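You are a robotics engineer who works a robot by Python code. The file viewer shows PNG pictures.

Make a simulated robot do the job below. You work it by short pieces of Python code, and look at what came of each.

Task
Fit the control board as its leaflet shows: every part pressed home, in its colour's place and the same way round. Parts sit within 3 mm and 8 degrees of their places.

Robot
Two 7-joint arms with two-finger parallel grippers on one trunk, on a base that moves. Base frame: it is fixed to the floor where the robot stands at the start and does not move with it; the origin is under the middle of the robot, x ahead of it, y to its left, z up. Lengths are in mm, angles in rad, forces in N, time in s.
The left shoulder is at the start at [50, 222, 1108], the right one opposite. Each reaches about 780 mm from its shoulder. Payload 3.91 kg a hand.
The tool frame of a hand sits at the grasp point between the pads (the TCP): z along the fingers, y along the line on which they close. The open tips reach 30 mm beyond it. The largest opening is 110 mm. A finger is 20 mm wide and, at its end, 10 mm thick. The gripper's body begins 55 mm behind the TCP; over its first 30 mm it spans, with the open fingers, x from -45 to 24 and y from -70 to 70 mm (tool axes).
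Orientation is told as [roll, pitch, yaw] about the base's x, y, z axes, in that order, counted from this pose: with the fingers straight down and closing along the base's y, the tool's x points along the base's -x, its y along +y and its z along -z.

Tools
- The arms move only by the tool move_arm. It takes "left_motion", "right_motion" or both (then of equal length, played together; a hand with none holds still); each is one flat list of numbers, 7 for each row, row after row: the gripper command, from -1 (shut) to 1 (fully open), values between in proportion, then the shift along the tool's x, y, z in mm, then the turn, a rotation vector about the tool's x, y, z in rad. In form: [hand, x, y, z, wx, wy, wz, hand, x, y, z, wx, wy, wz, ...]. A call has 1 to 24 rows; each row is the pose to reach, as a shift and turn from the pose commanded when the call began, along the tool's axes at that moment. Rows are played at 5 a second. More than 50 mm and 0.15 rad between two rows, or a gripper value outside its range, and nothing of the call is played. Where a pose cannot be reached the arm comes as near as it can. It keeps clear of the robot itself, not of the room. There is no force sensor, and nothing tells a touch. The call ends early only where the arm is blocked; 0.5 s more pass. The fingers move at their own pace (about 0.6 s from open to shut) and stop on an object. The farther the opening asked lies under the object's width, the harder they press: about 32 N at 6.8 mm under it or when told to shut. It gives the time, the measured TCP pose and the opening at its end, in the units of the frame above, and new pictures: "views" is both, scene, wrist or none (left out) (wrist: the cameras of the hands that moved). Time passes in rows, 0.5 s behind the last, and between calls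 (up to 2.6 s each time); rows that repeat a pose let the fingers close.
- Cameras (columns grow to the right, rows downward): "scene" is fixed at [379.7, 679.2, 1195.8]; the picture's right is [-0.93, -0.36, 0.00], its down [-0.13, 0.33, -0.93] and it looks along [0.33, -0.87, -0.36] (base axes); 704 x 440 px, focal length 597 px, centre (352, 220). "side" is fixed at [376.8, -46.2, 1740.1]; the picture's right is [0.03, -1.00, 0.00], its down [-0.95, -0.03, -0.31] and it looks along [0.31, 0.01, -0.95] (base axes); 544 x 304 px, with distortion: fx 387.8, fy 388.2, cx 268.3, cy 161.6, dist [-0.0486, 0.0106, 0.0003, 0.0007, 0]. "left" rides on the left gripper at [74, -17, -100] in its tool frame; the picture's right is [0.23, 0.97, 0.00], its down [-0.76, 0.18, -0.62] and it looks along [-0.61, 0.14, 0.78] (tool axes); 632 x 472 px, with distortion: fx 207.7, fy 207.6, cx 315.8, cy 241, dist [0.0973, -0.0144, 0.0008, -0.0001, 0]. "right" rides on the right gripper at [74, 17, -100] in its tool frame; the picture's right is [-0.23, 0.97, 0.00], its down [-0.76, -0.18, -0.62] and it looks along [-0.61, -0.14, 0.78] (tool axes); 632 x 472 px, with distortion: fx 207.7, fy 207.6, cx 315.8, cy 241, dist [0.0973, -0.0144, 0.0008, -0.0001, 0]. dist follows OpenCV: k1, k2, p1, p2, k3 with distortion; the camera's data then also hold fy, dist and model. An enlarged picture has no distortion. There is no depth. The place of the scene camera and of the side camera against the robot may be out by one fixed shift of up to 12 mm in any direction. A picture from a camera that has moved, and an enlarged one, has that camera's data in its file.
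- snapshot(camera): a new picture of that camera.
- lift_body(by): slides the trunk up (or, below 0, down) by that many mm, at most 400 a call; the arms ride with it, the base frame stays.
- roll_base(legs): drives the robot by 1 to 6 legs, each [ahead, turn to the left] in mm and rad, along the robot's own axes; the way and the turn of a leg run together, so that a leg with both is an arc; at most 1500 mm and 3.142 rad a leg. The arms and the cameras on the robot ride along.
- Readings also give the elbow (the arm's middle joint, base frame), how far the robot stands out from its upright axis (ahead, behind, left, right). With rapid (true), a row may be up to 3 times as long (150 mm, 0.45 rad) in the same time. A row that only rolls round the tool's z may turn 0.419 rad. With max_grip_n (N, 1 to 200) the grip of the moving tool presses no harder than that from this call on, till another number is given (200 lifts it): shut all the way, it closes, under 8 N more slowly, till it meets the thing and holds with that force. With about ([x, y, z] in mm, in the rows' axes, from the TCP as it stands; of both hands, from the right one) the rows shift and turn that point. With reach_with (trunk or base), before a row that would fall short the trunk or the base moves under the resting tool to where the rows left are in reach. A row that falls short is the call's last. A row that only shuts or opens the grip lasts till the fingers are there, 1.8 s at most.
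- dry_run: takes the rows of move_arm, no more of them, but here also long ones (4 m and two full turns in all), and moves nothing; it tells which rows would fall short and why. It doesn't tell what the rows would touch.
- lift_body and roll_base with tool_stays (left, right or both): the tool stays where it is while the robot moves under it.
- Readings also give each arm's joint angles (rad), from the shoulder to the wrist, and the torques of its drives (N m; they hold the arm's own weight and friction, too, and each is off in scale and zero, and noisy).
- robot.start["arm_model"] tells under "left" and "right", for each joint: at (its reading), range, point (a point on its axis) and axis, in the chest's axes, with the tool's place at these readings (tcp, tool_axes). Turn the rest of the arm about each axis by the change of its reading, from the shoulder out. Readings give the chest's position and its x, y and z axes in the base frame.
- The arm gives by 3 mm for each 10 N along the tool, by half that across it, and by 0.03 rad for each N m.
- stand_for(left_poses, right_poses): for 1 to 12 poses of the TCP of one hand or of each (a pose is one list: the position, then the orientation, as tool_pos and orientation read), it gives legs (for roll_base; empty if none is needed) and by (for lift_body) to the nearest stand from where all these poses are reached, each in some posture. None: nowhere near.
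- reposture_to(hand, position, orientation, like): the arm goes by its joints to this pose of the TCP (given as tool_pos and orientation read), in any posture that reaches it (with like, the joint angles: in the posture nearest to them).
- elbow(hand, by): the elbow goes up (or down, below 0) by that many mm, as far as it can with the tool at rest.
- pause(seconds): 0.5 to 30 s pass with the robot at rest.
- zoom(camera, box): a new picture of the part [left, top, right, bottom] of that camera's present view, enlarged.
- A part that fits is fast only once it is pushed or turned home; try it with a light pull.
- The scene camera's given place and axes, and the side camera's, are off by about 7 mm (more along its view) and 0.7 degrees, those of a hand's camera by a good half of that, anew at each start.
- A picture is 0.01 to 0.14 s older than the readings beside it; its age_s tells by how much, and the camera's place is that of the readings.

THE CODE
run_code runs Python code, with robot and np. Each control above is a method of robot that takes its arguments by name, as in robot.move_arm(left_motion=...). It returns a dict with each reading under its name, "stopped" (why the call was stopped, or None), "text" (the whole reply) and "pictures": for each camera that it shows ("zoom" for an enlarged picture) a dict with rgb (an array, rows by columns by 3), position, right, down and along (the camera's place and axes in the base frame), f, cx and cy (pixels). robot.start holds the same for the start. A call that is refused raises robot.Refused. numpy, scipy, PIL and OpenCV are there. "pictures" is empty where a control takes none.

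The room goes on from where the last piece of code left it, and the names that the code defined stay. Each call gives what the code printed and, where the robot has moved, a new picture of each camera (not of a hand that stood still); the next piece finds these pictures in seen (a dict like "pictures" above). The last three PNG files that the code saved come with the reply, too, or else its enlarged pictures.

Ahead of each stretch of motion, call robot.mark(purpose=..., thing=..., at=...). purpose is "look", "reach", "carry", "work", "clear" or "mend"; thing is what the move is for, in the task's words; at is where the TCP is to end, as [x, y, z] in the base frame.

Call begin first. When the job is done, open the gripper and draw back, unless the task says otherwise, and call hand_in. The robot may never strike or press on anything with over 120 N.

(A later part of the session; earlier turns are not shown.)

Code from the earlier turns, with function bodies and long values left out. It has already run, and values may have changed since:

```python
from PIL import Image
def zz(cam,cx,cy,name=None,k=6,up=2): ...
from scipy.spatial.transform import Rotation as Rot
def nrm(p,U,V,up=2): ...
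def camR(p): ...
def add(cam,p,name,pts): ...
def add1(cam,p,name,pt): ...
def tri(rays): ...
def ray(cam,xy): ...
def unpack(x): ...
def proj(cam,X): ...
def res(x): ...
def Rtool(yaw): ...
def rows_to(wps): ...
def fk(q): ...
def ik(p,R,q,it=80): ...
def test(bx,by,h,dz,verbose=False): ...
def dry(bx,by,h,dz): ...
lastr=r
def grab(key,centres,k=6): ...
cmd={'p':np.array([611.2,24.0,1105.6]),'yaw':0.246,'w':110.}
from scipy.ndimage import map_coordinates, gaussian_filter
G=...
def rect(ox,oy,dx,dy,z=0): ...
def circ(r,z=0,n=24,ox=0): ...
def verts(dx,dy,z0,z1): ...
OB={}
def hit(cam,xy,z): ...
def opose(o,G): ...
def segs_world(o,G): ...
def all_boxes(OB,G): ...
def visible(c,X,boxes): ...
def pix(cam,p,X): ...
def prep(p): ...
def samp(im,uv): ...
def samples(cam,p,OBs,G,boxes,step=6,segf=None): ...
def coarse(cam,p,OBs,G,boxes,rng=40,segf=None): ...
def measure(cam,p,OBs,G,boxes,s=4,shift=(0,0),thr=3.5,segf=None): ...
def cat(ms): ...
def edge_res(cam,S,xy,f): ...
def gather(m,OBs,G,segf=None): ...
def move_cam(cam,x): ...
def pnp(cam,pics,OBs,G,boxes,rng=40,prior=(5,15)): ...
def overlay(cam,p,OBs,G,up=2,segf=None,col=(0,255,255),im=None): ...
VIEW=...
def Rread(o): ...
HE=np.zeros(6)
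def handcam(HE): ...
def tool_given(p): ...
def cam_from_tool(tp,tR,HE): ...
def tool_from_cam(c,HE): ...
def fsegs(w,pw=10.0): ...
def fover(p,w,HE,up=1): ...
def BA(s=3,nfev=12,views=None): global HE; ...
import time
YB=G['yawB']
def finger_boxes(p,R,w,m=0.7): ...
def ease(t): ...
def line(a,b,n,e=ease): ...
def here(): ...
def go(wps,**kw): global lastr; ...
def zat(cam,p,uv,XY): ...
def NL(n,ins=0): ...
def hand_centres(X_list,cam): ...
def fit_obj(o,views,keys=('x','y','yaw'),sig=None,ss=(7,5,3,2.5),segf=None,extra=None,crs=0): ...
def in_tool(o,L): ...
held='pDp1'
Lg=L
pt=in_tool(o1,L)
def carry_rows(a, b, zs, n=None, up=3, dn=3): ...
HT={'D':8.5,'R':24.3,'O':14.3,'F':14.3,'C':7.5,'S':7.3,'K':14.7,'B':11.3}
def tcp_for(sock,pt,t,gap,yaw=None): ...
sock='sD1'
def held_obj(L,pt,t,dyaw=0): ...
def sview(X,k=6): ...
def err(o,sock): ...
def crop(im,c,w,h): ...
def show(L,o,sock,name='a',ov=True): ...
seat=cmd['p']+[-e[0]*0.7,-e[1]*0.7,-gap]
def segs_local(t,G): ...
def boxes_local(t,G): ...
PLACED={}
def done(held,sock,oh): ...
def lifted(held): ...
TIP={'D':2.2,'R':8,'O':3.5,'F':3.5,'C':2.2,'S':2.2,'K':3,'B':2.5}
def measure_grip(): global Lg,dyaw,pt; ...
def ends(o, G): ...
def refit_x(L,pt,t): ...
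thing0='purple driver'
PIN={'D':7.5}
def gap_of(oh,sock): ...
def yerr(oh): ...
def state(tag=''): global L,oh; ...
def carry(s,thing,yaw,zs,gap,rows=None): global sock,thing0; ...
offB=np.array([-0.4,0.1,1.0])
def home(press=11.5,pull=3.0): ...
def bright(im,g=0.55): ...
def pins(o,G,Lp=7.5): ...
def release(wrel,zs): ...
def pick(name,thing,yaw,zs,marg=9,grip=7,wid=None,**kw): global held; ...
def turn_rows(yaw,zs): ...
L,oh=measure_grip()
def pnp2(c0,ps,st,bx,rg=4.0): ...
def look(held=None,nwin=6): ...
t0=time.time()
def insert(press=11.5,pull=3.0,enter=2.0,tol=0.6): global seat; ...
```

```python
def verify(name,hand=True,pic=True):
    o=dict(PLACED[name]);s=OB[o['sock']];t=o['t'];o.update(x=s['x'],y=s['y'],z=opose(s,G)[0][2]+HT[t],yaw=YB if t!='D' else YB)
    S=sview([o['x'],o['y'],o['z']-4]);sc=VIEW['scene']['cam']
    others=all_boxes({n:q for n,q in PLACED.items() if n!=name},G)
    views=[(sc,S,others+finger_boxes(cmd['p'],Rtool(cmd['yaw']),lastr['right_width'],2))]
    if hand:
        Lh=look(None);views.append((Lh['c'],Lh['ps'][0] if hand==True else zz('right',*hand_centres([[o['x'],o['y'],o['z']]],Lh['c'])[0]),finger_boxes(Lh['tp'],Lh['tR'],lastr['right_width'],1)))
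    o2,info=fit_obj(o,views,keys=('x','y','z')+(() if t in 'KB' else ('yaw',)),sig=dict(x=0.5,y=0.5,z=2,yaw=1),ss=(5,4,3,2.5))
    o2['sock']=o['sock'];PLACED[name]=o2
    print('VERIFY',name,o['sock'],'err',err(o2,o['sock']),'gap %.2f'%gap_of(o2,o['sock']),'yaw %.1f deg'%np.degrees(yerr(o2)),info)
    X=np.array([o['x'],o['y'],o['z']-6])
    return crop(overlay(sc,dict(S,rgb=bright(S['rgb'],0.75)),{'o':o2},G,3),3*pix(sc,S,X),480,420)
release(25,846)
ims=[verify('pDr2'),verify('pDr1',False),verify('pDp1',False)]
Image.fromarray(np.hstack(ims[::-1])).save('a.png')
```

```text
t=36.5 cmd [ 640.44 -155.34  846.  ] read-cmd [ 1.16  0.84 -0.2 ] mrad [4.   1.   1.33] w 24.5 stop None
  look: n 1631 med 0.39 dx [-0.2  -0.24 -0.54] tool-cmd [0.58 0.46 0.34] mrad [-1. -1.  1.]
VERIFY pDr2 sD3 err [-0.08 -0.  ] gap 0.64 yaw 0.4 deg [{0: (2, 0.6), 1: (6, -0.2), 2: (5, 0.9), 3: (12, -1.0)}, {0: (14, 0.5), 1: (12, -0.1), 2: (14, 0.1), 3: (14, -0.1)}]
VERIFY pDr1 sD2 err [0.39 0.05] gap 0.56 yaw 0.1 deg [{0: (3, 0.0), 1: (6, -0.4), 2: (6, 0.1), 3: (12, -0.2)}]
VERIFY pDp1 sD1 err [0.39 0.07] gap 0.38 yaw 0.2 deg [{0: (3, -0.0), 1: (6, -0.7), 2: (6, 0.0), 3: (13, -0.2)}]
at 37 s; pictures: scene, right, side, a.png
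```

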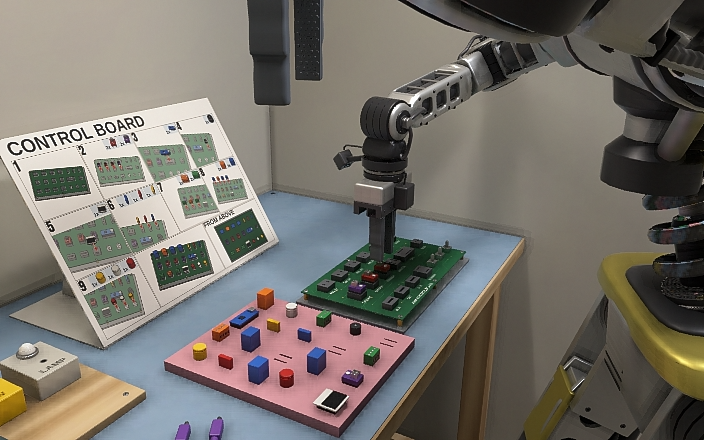

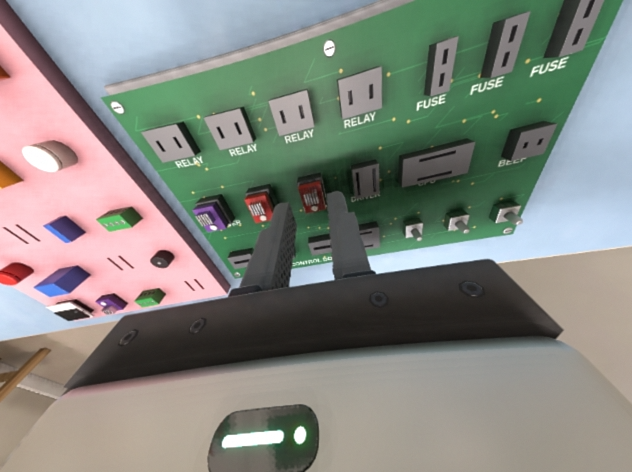

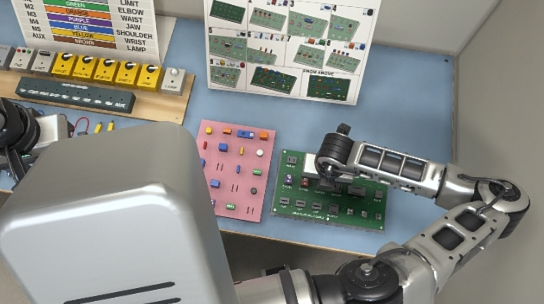

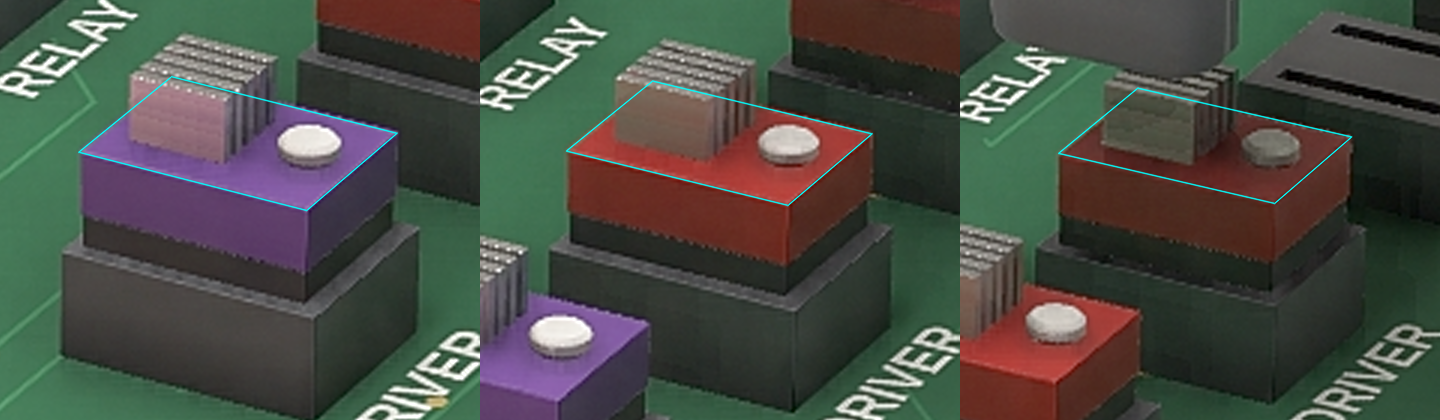

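```python
sc=VIEW['scene']['cam'];ims=[]
for n in ('pDp1','pDr1','pDr2'):
    o=PLACED[n];X=np.array([o['x']-6,o['y']+3,793]);S=sview(X)
    ims.append(crop(overlay(sc,dict(S,rgb=bright(S['rgb'],0.55)),{},G,7),7*pix(sc,S,X),520,560))
    o2,info=fit_obj(o,[(sc,S,finger_boxes(cmd['p'],Rtool(cmd['yaw']),25,2))],keys=('x','z'),ss=(3,2.5));print(n,err(o2,o['sock']),gap_of(o2,o['sock']),info)
Image.fromarray(np.hstack(ims)).save('a.png')
```

```text
pDp1 [0.39 0.07] 0.37658690795478833 [{0: (3, 0.0), 1: (6, -0.7), 2: (6, -0.0), 3: (13, -0.2)}]
pDr1 [0.39 0.05] 0.5519585122661965 [{0: (3, 0.0), 1: (6, -0.4), 2: (6, 0.0), 3: (12, -0.2)}]
pDr2 [ 0.19 -0.  ] 0.5653983522081489 [{0: (2, 1.3), 1: (6, -0.4), 2: (5, 0.1), 3: (12, -0.4)}]
at 37 s; pictures: a.png
```

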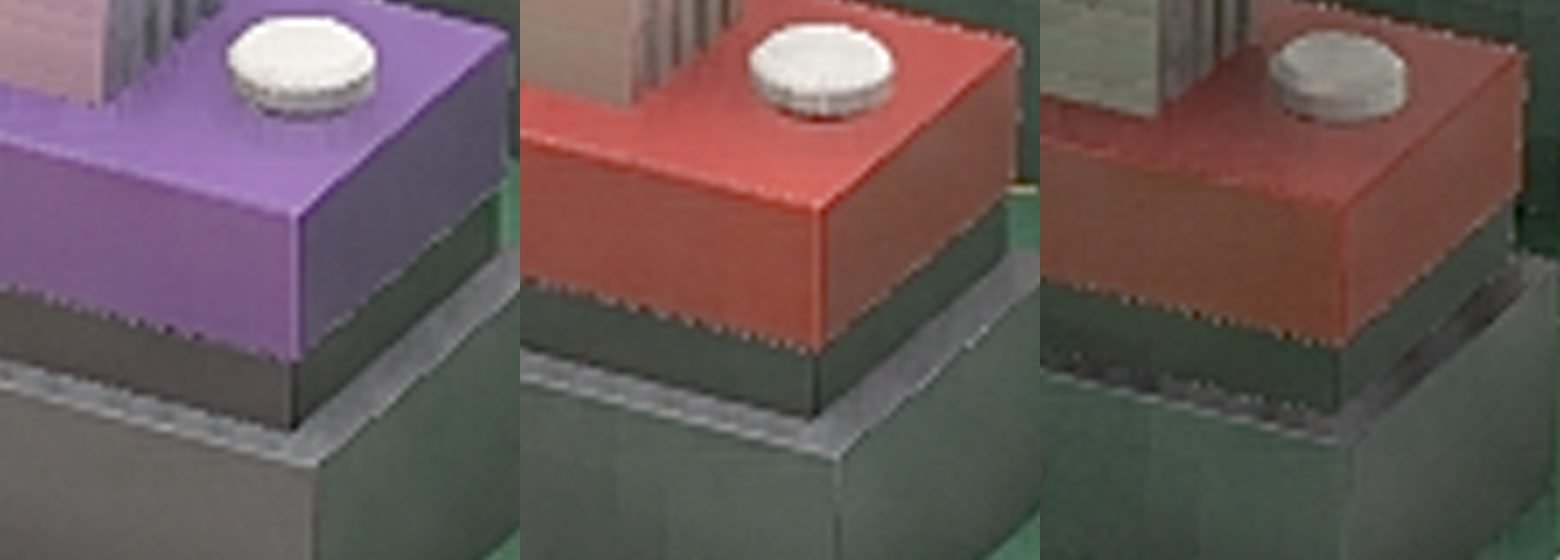

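```python
o=OB['pDp2'];tg_=np.array([o['x'],o['y'],807.])
print(robot.dry_run(right_motion=rows_to(carry_rows(here(),(tg_,YB-np.pi,25),846,up=0,dn=4)))['text'])
pick('pDp2','second purple driver',YB-np.pi,846)
w=turn_rows(YB,853)(tcp_for('sD4',pt,'D',11,YB)-offB)
print(robot.dry_run(right_motion=rows_to(w))['text'],dyaw)
```

```text
every row is in reach
t=40.1 cmd [586.42 122.23 806.5 ] read-cmd [0.88 0.87 0.6 ] mrad [ 6.   -3.    5.49] w 15.6 stop None
  look: n 292 med 0.35 dx [ 0.45 -0.23  0.16] tool-cmd [1.11 0.21 0.94] mrad [-6.  0.  5.]
  map part in tool [-0.42  0.64 23.99]
  refit (np.float64(-0.19186045750502628), [{1: (9, 0.1)}])
every row is in reach 6.283185307179586
at 40 s; pictures: scene, right, side, a.png
```

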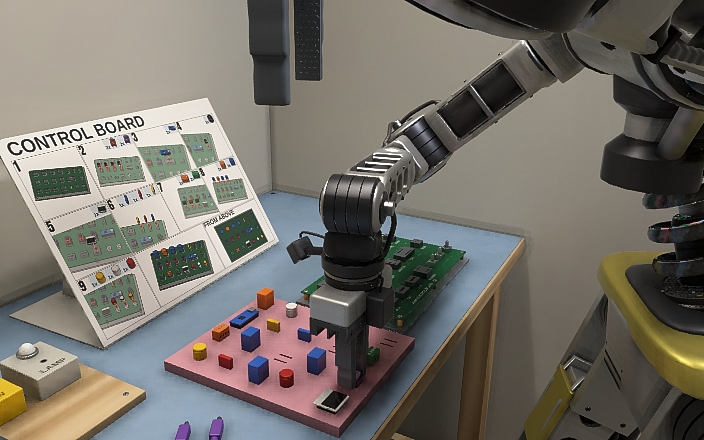

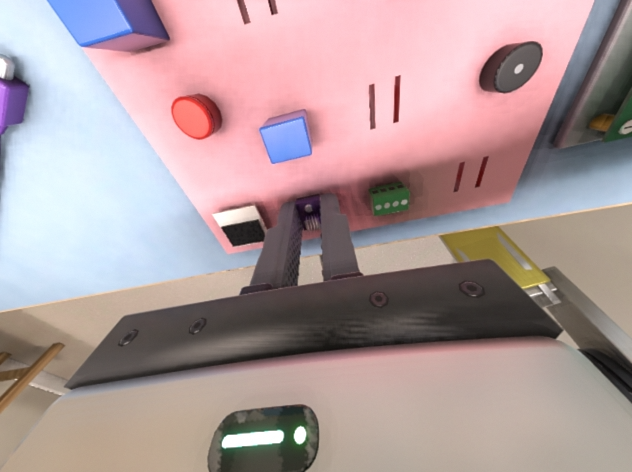

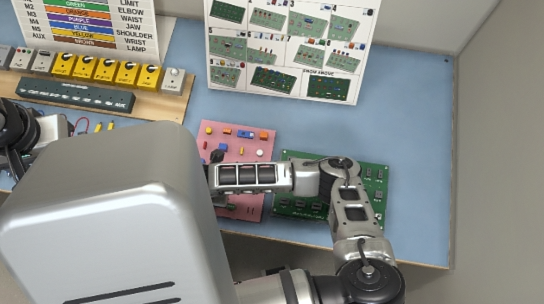

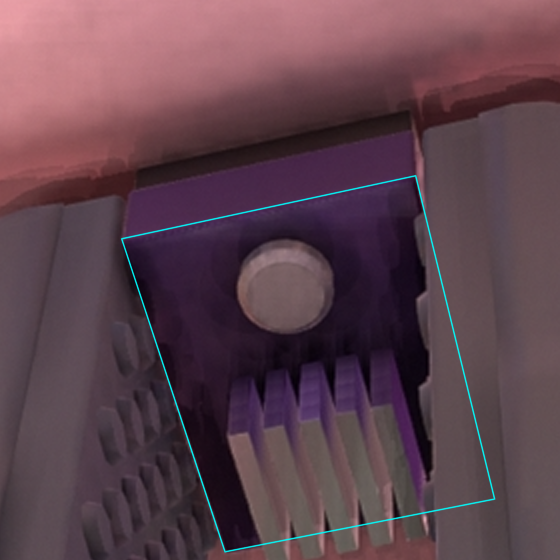

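```python
pt[0]-=0.15
carry('sD4','second purple driver',YB,857,10,rows=turn_rows(YB,857))
```

```text
t=45.5 cmd [ 634.63 -197.09  832.01] read-cmd [-0.13  0.69 -1.31] mrad [ 0.    0.   -3.92] w 15.6 stop None
  look: n 1308 med 0.20 dx [ 0.96 -0.9  -1.13] tool-cmd [ 0.46 -0.05  0.35] mrad [-0.  2. -2.]
  hover err [ 0.82 -0.16] yaw mrad -2 gap 9.35 slip -0.16 [{1: (13, -0.1)}]
at 46 s; pictures: scene, right, side, a.png
```

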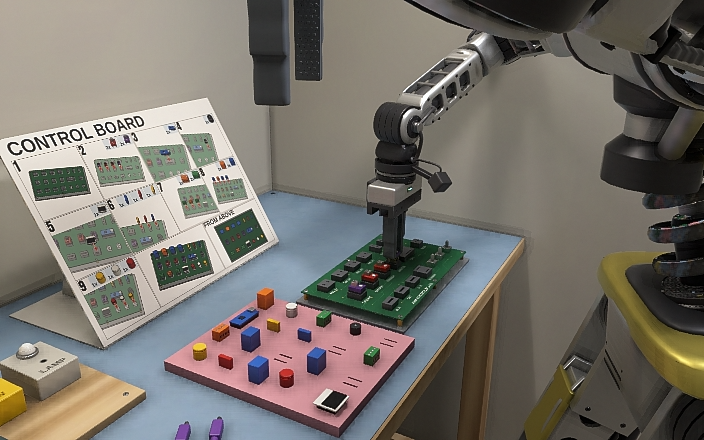

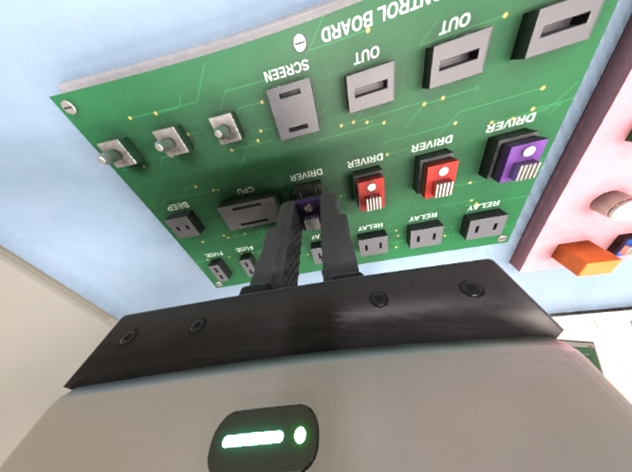

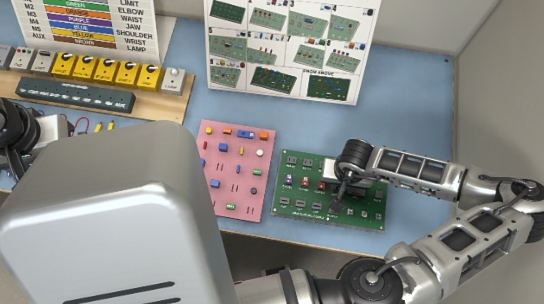

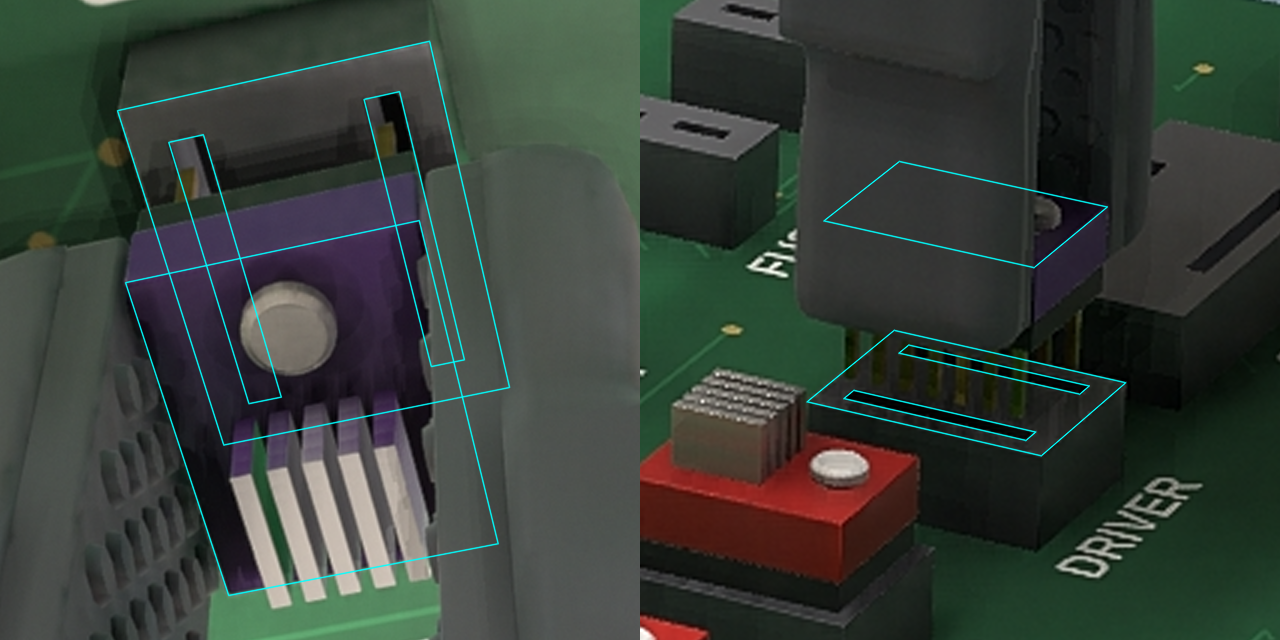

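```python
print(insert())
```

```text
t=46.1 cmd [ 633.71 -196.93  831.16] read-cmd [-0.11 -1.17  0.94] mrad [-2.    0.   -3.92] w 15.6 stop None
  look: n 1286 med 0.20 dx [ 0.65 -0.25  0.74] tool-cmd [ 0.84 -0.16  1.6 ] mrad [-1.  2. -3.]
  lined up err [ 0.28 -0.12] yaw mrad -3 gap 9.74 slip -0.12 [{1: (14, -0.0)}]
t=47.2 cmd [ 633.33 -196.81  823.42] read-cmd [-0.13  0.81  1.68] mrad [ 0.   -2.   -1.92] w 15.6 stop None
  look: n 1219 med 0.20 dx [-0.76 -0.55  0.46] tool-cmd [0.74 0.02 4.47] mrad [-3. -1. -2.]
  entered err [-0.14  0.13] yaw mrad -2 gap 4.88 slip -0.22 [{1: (12, -0.0)}]
t=48.9 cmd [ 633.33 -196.81  824.42] read-cmd [ 0.87  0.31 -2.52] mrad [ 0.    0.   -1.92] w 15.6 stop None
  look: n 1226 med 0.20 dx [-0.33 -0.44  0.25] tool-cmd [ 1.19 -0.12 -2.29] mrad [-2.  1. -3.]
  pulled err [0.26 0.01] yaw mrad -3 gap -0.89 slip -0.21 [{1: (4, 0.6)}]
True
at 49 s; pictures: scene, right, side, a.png
```

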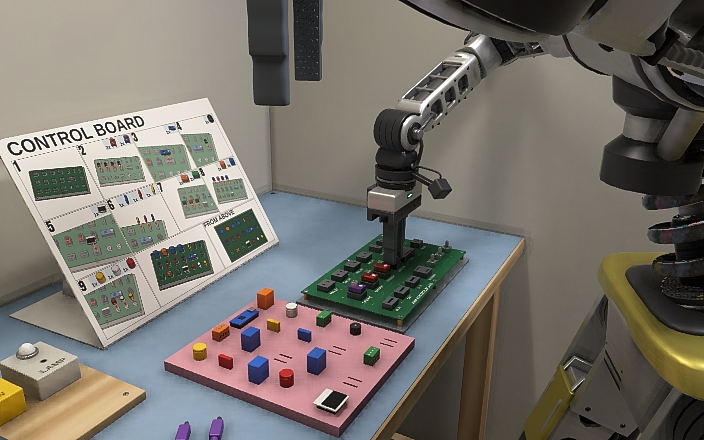

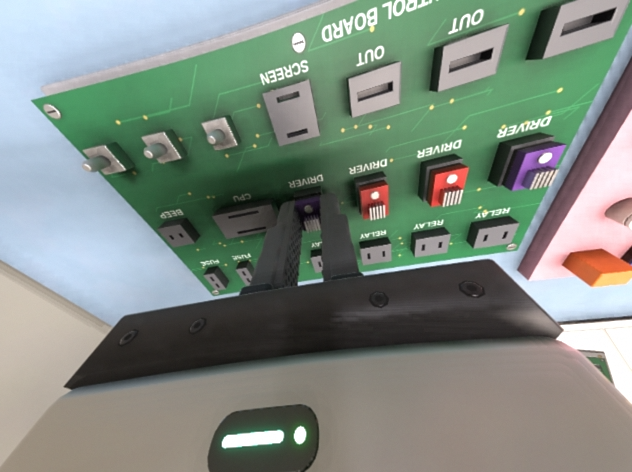

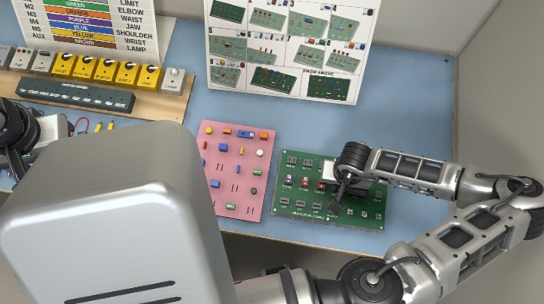

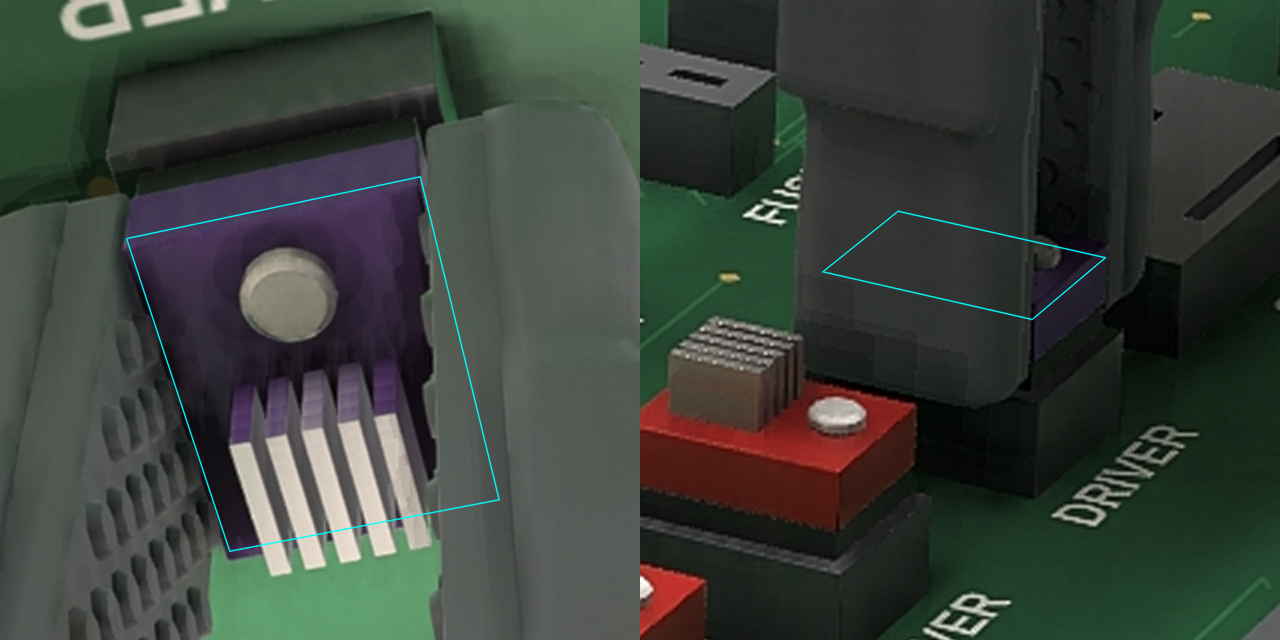

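```python
HT['D']=8.7
def refit_x(L,pt,t):
    o=held_obj(L,pt,t,dyaw);fb=finger_boxes(L['tp'],L['tR'],lastr['right_width'],0.5)
    try: o2,info=fit_obj(o,[(L['c'],L['ps'][0],fb)],keys=('x','y'),sig=dict(x=1,y=1),ss=(5,3,2.5),segf=ends)
    except Exception as ex: return 0.,str(ex)
    d=in_tool(o2,L)-pt
    return (d[0],(info,d[:2]) if t in 'KB' else info)
release(25,848)
im=verify('pDp2');Image.fromarray(im).save('b.png')
o=OB['pCPU'];tg_=np.array([o['x'],o['y'],807.])
print(robot.dry_run(right_motion=rows_to(carry_rows(here(),(tg_,YB-np.pi/2,28),848,up=0,dn=4)+[(np.array([628,-244,825.]),YB-np.pi/2,28)]))['text'])
```

```text
t=50.0 cmd [ 633.33 -196.81  848.  ] read-cmd [2.17 1.91 0.5 ] mrad [ 0.    0.   -1.92] w 24.7 stop None
  look: n 1274 med 0.22 dx [-0.25 -0.29  0.54] tool-cmd [1.06 0.54 1.24] mrad [-2.  1. -4.]
VERIFY pDp2 sD4 err [-0.01  0.1 ] gap 1.25 yaw 0.1 deg [{0: (2, 0.5), 1: (5, 0.5), 2: (5, 0.3), 3: (10, 0.2)}, {0: (2, 1.4), 1: (14, -0.7), 2: (14, 0.1), 3: (14, -0.2)}]
every row is in reach
at 50 s; pictures: scene, right, side, b.png
```

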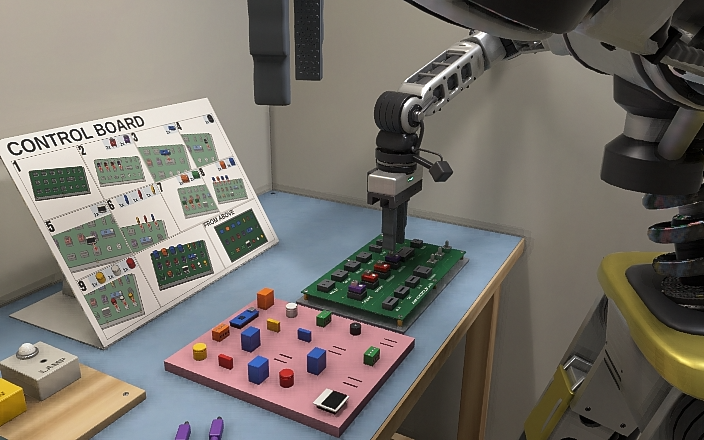

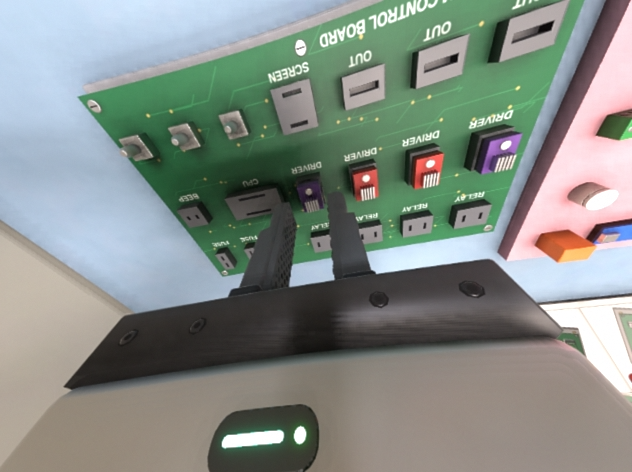

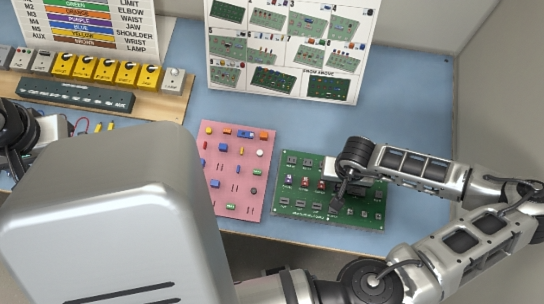

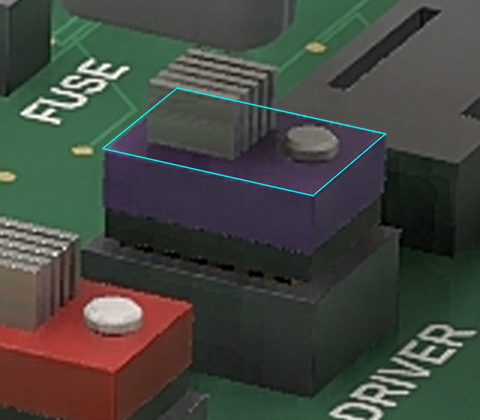

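```python
def true_state(tag):
    # part's own pose from both cameras, and its place in the tool
    global L,oh,pt
    L=look(held);t=OB[held]['t'];o=held_obj(L,pt,t,dyaw)
    S=sview([o['x'],o['y'],o['z']]);fb=finger_boxes(L['tp'],L['tR'],lastr['right_width'],0.3)
    best=None
    for dz in (0,0.8,1.6,2.4,3.2):
        o1=dict(o);o1['z']+=dz
        try: o2,info=fit_obj(o1,[(L['c'],L['ps'][0],fb),(VIEW['scene']['cam'],S,fb+all_boxes(PLACED,G))],keys=('x','y','z'),sig=dict(x=0.1,y=0.1,z=2),ss=(3,2.5),segf=ends)
        except Exception: continue
        sc_=0
        for c,p,b in [(L['c'],L['ps'][0],fb),(VIEW['scene']['cam'],S,fb)]:
            sm=samples(c,p,{'o':o2},G,b+all_boxes({'o':o2},G),segf=ends)
            if sm is None or not len(sm[0]): continue
            N,I,U,Tn=sm;Nn=np.c_[-Tn[:,1],Tn[:,0]];im=prep(p)
            sc_+=np.sqrt(np.linalg.norm(samp(im,U+Nn)-samp(im,U-Nn),axis=-1)).mean()
        if best is None or sc_>best[0]: best=(sc_,o2,info)
    oh=best[1];p2=in_tool(oh,L)
    print(' ',tag,'err',err(oh,sock),'gap %.2f'%gap_of(oh,sock),'slide in grip',p2-pt,best[2])
    return p2
held='pDp2';o=PLACED.pop(held);OB[held]=o;dyaw=0.
robot.mark(purpose='mend',thing='second purple driver',at=[float(o['x']),float(o['y']),822.0])
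tg_=np.array([o['x']-0.9,o['y']-0.1,o['z']+22.2-1.3])
go([(tg_+[0,0,dz],YB,25) for dz in (17,7,1.5,0)]+[(tg_,YB,0)])
L=look(held);pt=in_tool(o,L);print(pt);pt[1]=0
true_state('gripped');free=L['tp']-cmd['p'];seat=cmd['p']+[0,0,-gap_of(oh,sock)]
go([(seat+[0,0,-z],YB,0) for z in (4,8,9)]);p2=true_state('30 N');show(L,oh,None)
```

```text
t=51.5 cmd [ 633.88 -197.07  821.38] read-cmd [0.42 1.67 0.82] mrad [-4.    0.   -0.92] w 15.2 stop None
  look: n 1249 med 0.20 dx [-0.22 -0.8  -0.48] tool-cmd [0.88 0.22 0.97] mrad [-4.  3. -3.]
[-0.09 -0.02 21.87]
  look: n 1248 med 0.20 dx [-0.22 -0.8  -0.48] tool-cmd [0.88 0.22 0.97] mrad [-4.  3. -3.]
  gripped err [-0.    0.12] gap 4.75 slide in grip [-0.   -0.02 -3.5 ] [{1: (3, 1.4)}, {1: (3, -0.5)}]
t=52.3 cmd [ 633.88 -197.07  807.62] read-cmd [ 1.02 -0.13 13.28] mrad [-3.   -5.   -3.92] w 15.2 stop None
  look: n 1214 med 0.20 dx [ 0.43 -0.67  0.64] tool-cmd [ 0.85  0.31 13.69] mrad [-6. -3. -4.]
  30 N err [0.09 0.16] gap 3.57 slide in grip [-0.02 -0.02 -3.35] [{1: (4, 0.9)}, {1: (1, -1.0)}]
at 52 s; pictures: scene, right, side, a.png
```

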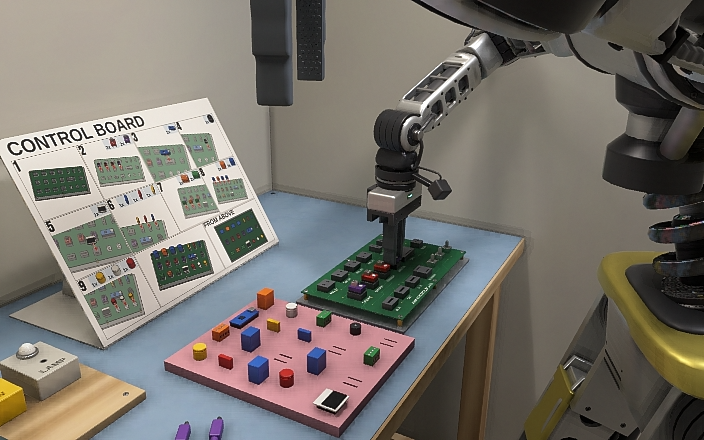

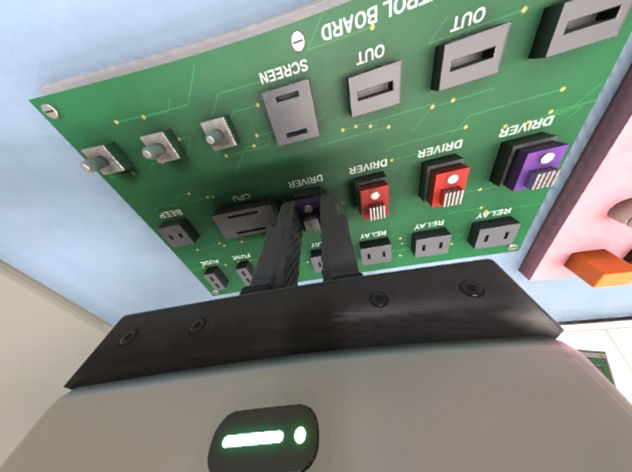

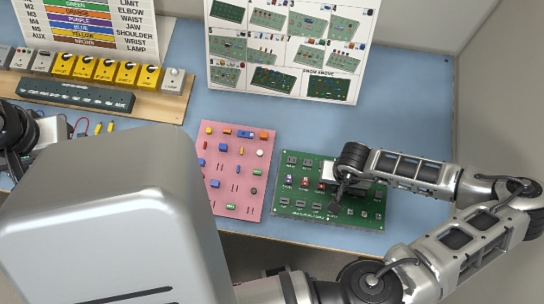

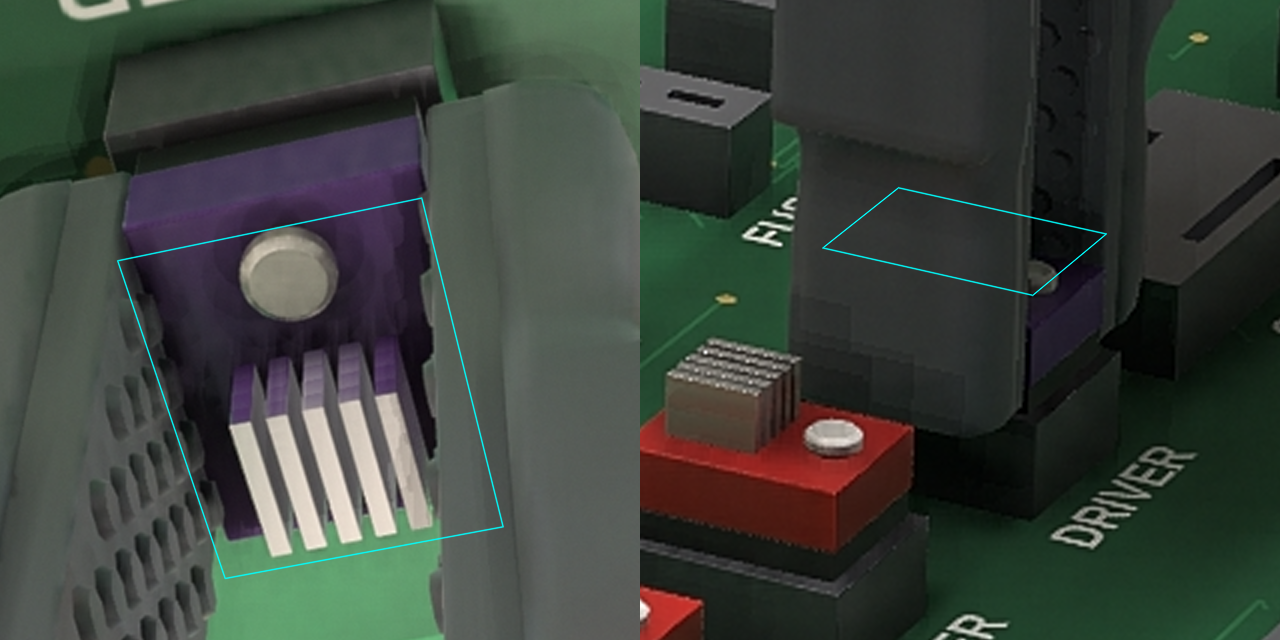

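```python
def gmag(p):
    im=gaussian_filter(np.sqrt(prep(p))*16,(1,1,0));gy,gx=np.gradient(im,axis=(0,1));return np.sqrt(np.sqrt((gx**2+gy**2).sum(-1)))
def slide(Lref,Lnow,pt,t):
    # how far the part has slid up the fingers since Lref, from the hand camera's picture of it
    p0,p1=Lref['ps'][0],Lnow['ps'][0];hc=handcam(HE);A,B=gmag(p0),gmag(p1)
    cross=abs(np.sin(dyaw))>0.5
    dx,dy=(2*G[t+'r'],)*2 if t in 'KB' else (G[t+'y'],G[t+'x']) if cross else (G[t+'x'],G[t+'y'])
    ys=np.linspace(-dy*0.33,dy*0.22,25);xs=np.arange(-dx/2-1.5,dx/2+1.5,0.12)
    X=np.array([[x,y,0] for x in xs for y in ys])+pt
    U=pix(hc,p0,X);ok=(U[:,0]>2)&(U[:,0]<629)&(U[:,1]>2)&(U[:,1]<430);X=X[ok];U=U[ok]
    a=map_coordinates(A,[U[:,1],U[:,0]],order=1);a=a-a.mean();ds=np.arange(-2,6.01,0.05);cs=[]
    for d in ds:
        V=pix(hc,p1,X-[0,0,d]);b=map_coordinates(B,[V[:,1],V[:,0]],order=1,mode='nearest');b=b-b.mean();cs.append(a@b/np.sqrt((a@a)*(b@b)))
    j=int(np.argmax(cs));return ds[j],cs[j]
def state(tag=''):
    global L,oh,sl
    L=look(held);t=OB[held]['t'];sl,q=slide(Lg,L,pt,t);oh=held_obj(L,pt-[0,0,sl],t,dyaw)
    print(' ',tag,'err',err(oh,sock),'yaw mrad %.0f'%(1000*yerr(oh)),'gap %.2f'%gap_of(oh,sock),'slide %.2f (%.2f)'%(sl,q))
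Lg=L;pt=in_tool(dict(o,z=o['z']-1.04),L);pt[1]=0;print(pt)
zn=L['tp'][2]-free[2]
robot.mark(purpose='work',thing='second purple driver',at=list(map(float,L['tp'])))
go([(np.r_[cmd['p'][:2],zn+z],YB,0) for z in (-5,2)]);state('pulled');show(L,oh,None)
```

```text
[-0.    0.   21.88]
t=53.0 cmd [ 633.88 -197.07  822.34] read-cmd [ 1.22 -0.23 -1.24] mrad [-3.    0.   -1.92] w 15.2 stop None
  look: n 1198 med 0.20 dx [0.44 0.14 0.2 ] tool-cmd [ 0.98  0.15 -0.86] mrad [-3.  1. -3.]
  pulled err [0.04 0.08] yaw mrad -3 gap 0.34 slide -0.05 (0.99)
at 53 s; pictures: scene, side, a.png
```

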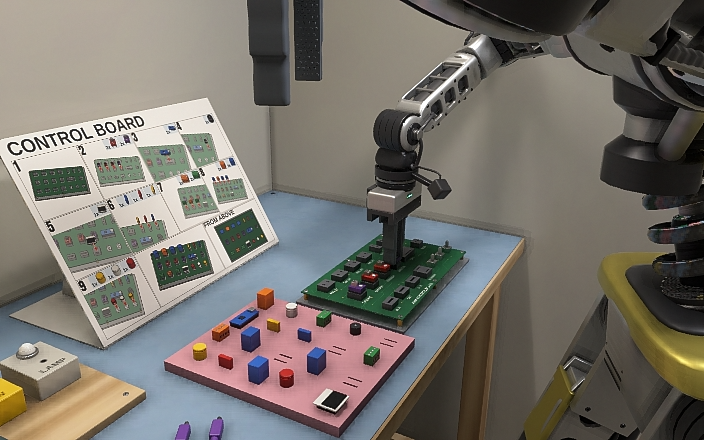

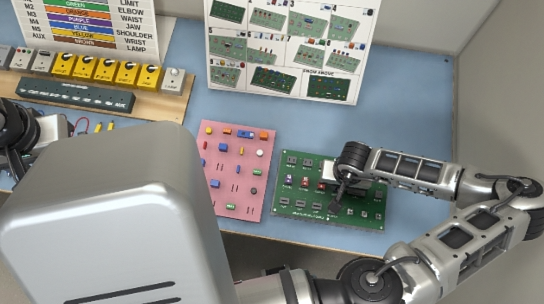

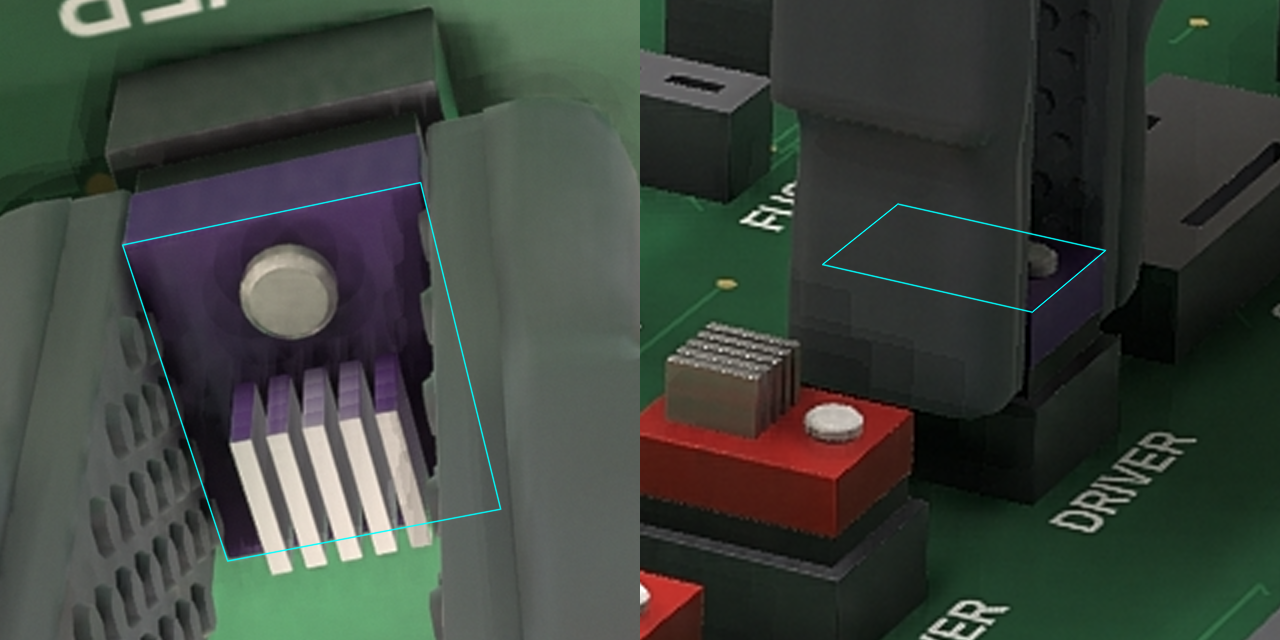

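```python
def home(press=11.5,pull=2.0):
    global zn
    yw=cmd['yaw'];wd=cmd['w']
    robot.mark(purpose='work',thing=thing0,at=list(map(float,tcp_for(sock,pt,oh['t'],0,yw))))
    go([(seat+[0,0,z],yw,wd) for z in (-press*0.4,-press*0.8,-press)]);state('pressed')
    print('  force ~%.0f N'%((L['tp'][2]-cmd['p'][2]-freez)/0.3))
    if gap_of(oh,sock)>0.6: show(L,oh,None);print('NOT HOME');return False
    return pulltest(pull)
def pulltest(pull=2.0):
    yw=cmd['yaw'];wd=cmd['w'];zn=L['tp'][2]-freez;g0=gap_of(oh,sock)
    go([(np.r_[cmd['p'][:2],zn+z],yw,wd) for z in (-4,pull)]);state('pulled');show(L,oh,None)
    print('  force ~%.0f N'%((L['tp'][2]-cmd['p'][2]-freez)/0.3))
    return gap_of(oh,sock)<max(0.6,g0+0.3)
def insert(press=11.5,pull=2.0,enter=2.0,tol=0.6):
    global seat,freez
    Lp=PIN[oh['t']];wd=cmd['w']
    for k in range(2):
        e=err(oh,sock)+[0.1,0];gap=gap_of(oh,sock);yw=cmd['yaw']-(yerr(oh)*0.7 if abs(yerr(oh))>0.005 and oh['t']!='K' else 0)
        seat=cmd['p']+[-e[0],-e[1],-gap];freez=L['tp'][2]-cmd['p'][2]
        if np.abs(e).max()<tol or k==1: break
        g2=min(gap-0.5,Lp+1.0);go([(seat+[0,0,(gap+g2)/2],yw,wd),(seat+[0,0,g2],yw,wd)]);state('lined up')
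    if np.abs(e).max()>tol+0.2: show(L,oh,sock);print('STILL OFF');return False
    zs=[(gap+Lp)/2] if gap>Lp+1.2 or np.abs(e).max()>0.35 else []
    zs+=[Lp-1.5,(Lp-1.5+enter)/2,enter]
    go([(seat+[0,0,z],yw,wd) for z in zs]);state('entered')
    if gap_of(oh,sock)>Lp-0.9: show(L,oh,sock);print('NOT ENTERED');return False
    return home(press,pull)
def look(held=None,nwin=6):
    p0=zz('right',310,205,None,k=6);tg=tool_given(p0);st={n:o for n,o in OB.items() if n!=held}
    fb=finger_boxes(*tg,lastr['right_width'],1.5)
    if held:
        t=OB[held]['t'];lx=max(G.get(t+'x',17),G.get(t+'y',17)) if t=='C' else G.get(t+'x',17)
        fb.append((tg[0]+tg[1]@[0,0,30+TIP[t]-HT[t]/2],tg[1],np.array([lx/2+2,lastr['right_width']/2+1,HT[t]/2+5])))
    c0=cam_from_tool(*tg,HE);bx=all_boxes(st,G)+all_boxes(PLACED,G)+fb
    X=np.vstack([segs_world(o,G).mean(1)[::(6 if o['t'] in 'KB' else 1)] for o in st.values()])
    X=X[(((X-c0[0])@c0[1])[:,2]>30)];X=X[visible(c0[0],X,bx)]
    q=(X-c0[0])@c0[1];X=X[np.linalg.norm(q[:,:2]/q[:,2:],axis=1)<1.25]
    U=np.array(hand_centres(X,c0));wt=(150/np.linalg.norm(X-c0[0],axis=1))**2
    ps=[p0];wt[(np.abs(U-[310,205])<[48,35]).all(1)]=0
    gx,gy=np.meshgrid(np.arange(70,565,12),np.arange(53,300,12));Cn=np.c_[gx.ravel(),gy.ravel()]
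    for k in range(nwin):
        ins=(np.abs(U[None]-Cn[:,None])<[60,43]).all(2);s=ins@wt;j=s.argmax()
        if s[j]<=0: break
        ps.append(zz('right',*map(float,Cn[j]),None,k=4.5));wt[ins[j]]=0
    c,x,e,n=pnp2(c0,ps,st,bx)
    tp,tR=tool_from_cam(c,HE);rv=Rot.from_matrix(tR@Rtool(cmd['yaw']).T).as_rotvec()
    print('  look: n',n,'med %.2f'%e,'dx',x[:3],'tool-cmd',tp-cmd['p'],'mrad',(rv*1000).round(0))
    return dict(c=c,ps=ps,tp=tp,tR=tR,rv=rv,st=st,e=e,n=n,x=x)
release(25,848)
im=verify('pDp2');Image.fromarray(im).save('b.png')
HT['C']=7.8;TIP['C']=1.8
pick('pCPU','CPU',YB-np.pi/2,848,marg=10,grip=30,wid=18.5)
show(Lg,held_obj(Lg,pt,'C',dyaw),None)
```

```text
t=54.2 cmd [ 633.88 -197.07  848.  ] read-cmd [0.82 0.47 0.4 ] mrad [-1.    0.   -1.92] w 25.3 stop None
  look: n 1273 med 0.21 dx [0.97 0.04 0.86] tool-cmd [0.36 0.09 1.57] mrad [-2.  1. -4.]
VERIFY pDp2 sD4 err [0.09 0.05] gap 0.32 yaw 0.0 deg [{0: (2, 0.7), 1: (5, 0.2), 2: (5, 0.5), 3: (10, -0.2)}, {0: (2, 1.0), 1: (14, -0.8), 2: (14, 0.1), 3: (14, -0.4)}]
t=57.9 cmd [777.25  44.71 806.1 ] read-cmd [ 0.25  0.59 -0.3 ] mrad [ 1.   -4.   -1.12] w 17.5 stop None
  look: n 679 med 0.47 dx [ 0.62 -1.53 -0.18] tool-cmd [0.74 0.45 1.12] mrad [-3. -0. -1.]
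  map part in tool [-0.88 -0.02 24.76]
  refit (np.float64(0.3559477211868217), [{1: (14, -0.0)}])
at 58 s; pictures: scene, right, side, b.png, a.png
```

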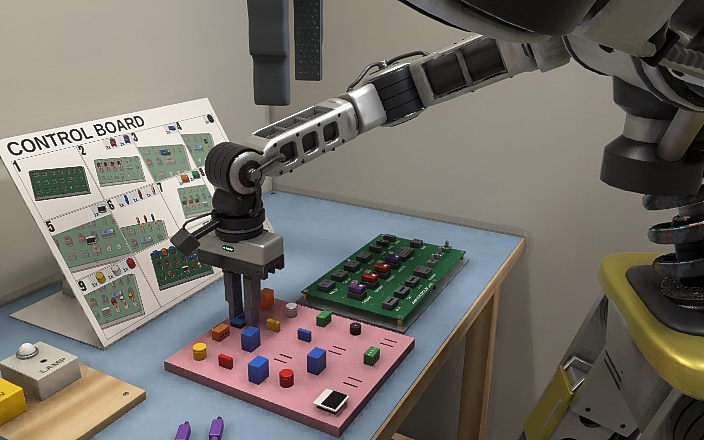

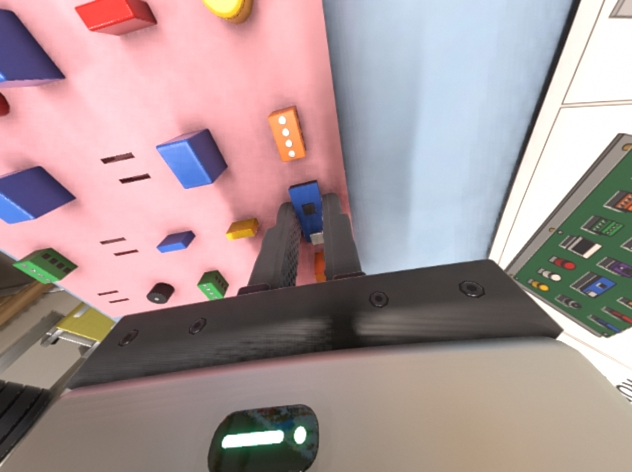

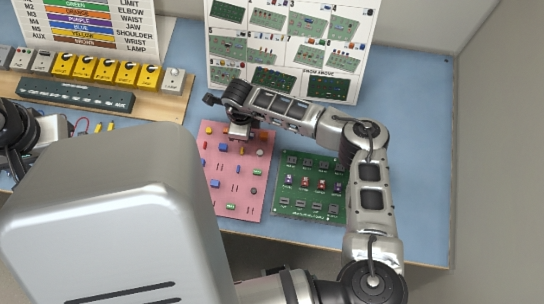

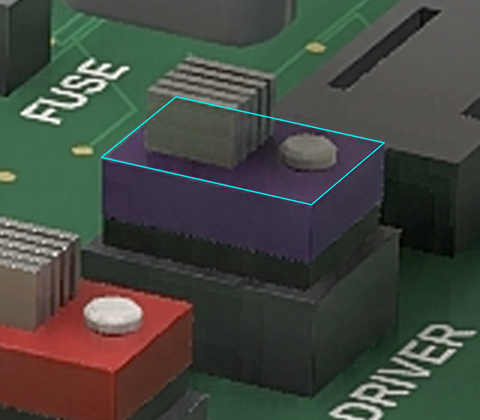

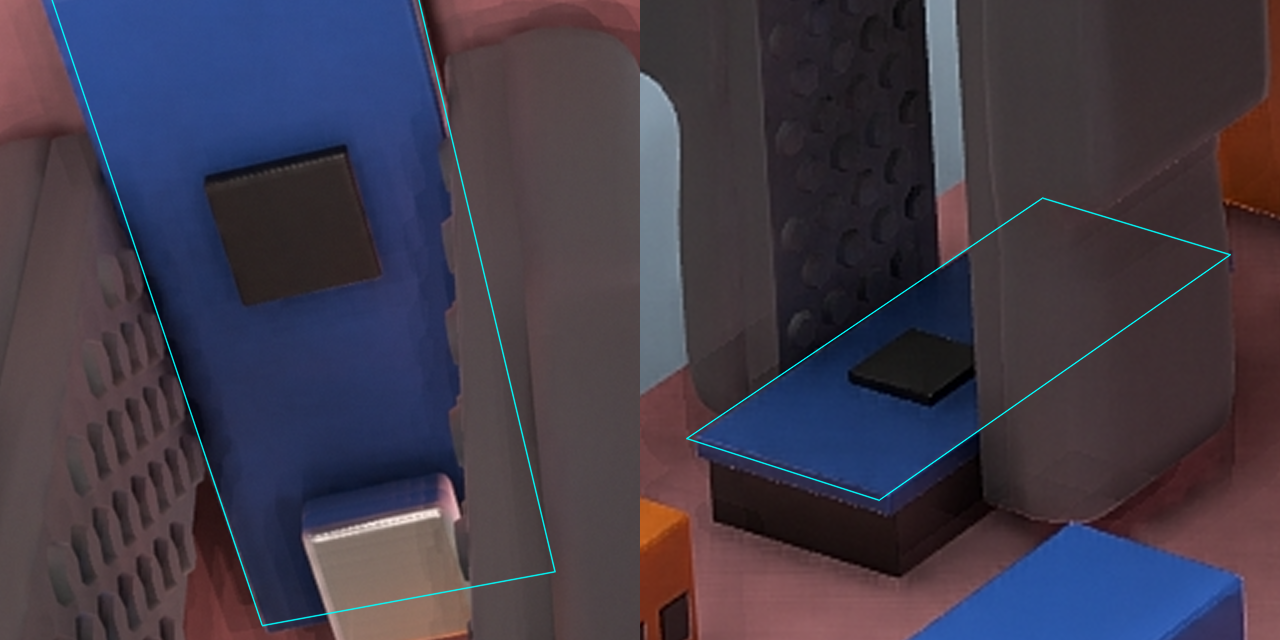

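```python
L=Lg;o=held_obj(L,pt,'C',dyaw);fb=finger_boxes(L['tp'],L['tR'],lastr['right_width'],1.0)
S=sview([o['x'],o['y'],o['z']]);sc=VIEW['scene']['cam']
o2,info=fit_obj(o,[(L['c'],L['ps'][0],fb)],sig=dict(x=1,y=1,yaw=2));print('hand',in_tool(o2,L),o2['yaw']-o['yaw'],info,o2)
o3,info=fit_obj(o,[(sc,S,fb)],sig=dict(x=1,y=1,yaw=2),ss=(4,3,2.5));print('scene',o3,info,OB['pCPU'])
def padcheck(names):
    for n in names:
        q=OB[n];S=sview([q['x'],q['y'],785]);q2,info=fit_obj(q,[(sc,S,all_boxes({k:v for k,v in OB.items() if k!=n},G))],keys=('x','y'),ss=(4,3,2.5));print(n,'moved %.2f %.2f'%(q2['x']-q['x'],q2['y']-q['y']))
padcheck(['pOo','pRb1','pRb2','pSC','pOg2','pOg1','pRb3','sO1','sR2'])
Image.fromarray(overlay(L['c'],L['ps'][0],{'o':o2},G,2)).save('a.png')
```

```text
hand [-0.53 -0.22 24.76] 0.011462554508424982 [{0: (3, -0.6), 2: (4, -0.4), 3: (14, 0.0)}] {'t': 'C', 'x': np.float64(777.7056995667466), 'y': np.float64(44.59089932919563), 'z': np.float64(782.4666332381047), 'yaw': np.float64(-0.12865834942109428)}
scene {'t': 'C', 'x': np.float64(777.8564003020429), 'y': np.float64(43.683285762871726), 'z': np.float64(782.4666332381047), 'yaw': np.float64(-0.1223637286276801)} [{0: (3, 0.2), 2: (2, 0.2), 3: (11, -0.0)}] {'t': 'C', 'x': np.float64(777.8482405802229), 'y': np.float64(44.21326463959433), 'yaw': np.float64(-0.13942075623667768)}
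pOo moved 0.08 0.01
pRb1 moved -0.04 -0.02
pRb2 moved -0.10 -0.01
pSC moved 0.14 0.02
pOg2 moved -0.04 0.01
pOg1 moved 0.05 -0.11
pRb3 moved -0.16 -0.18
sO1 moved 0.07 0.01
sR2 moved 0.09 -0.05
at 58 s; pictures: a.png
```

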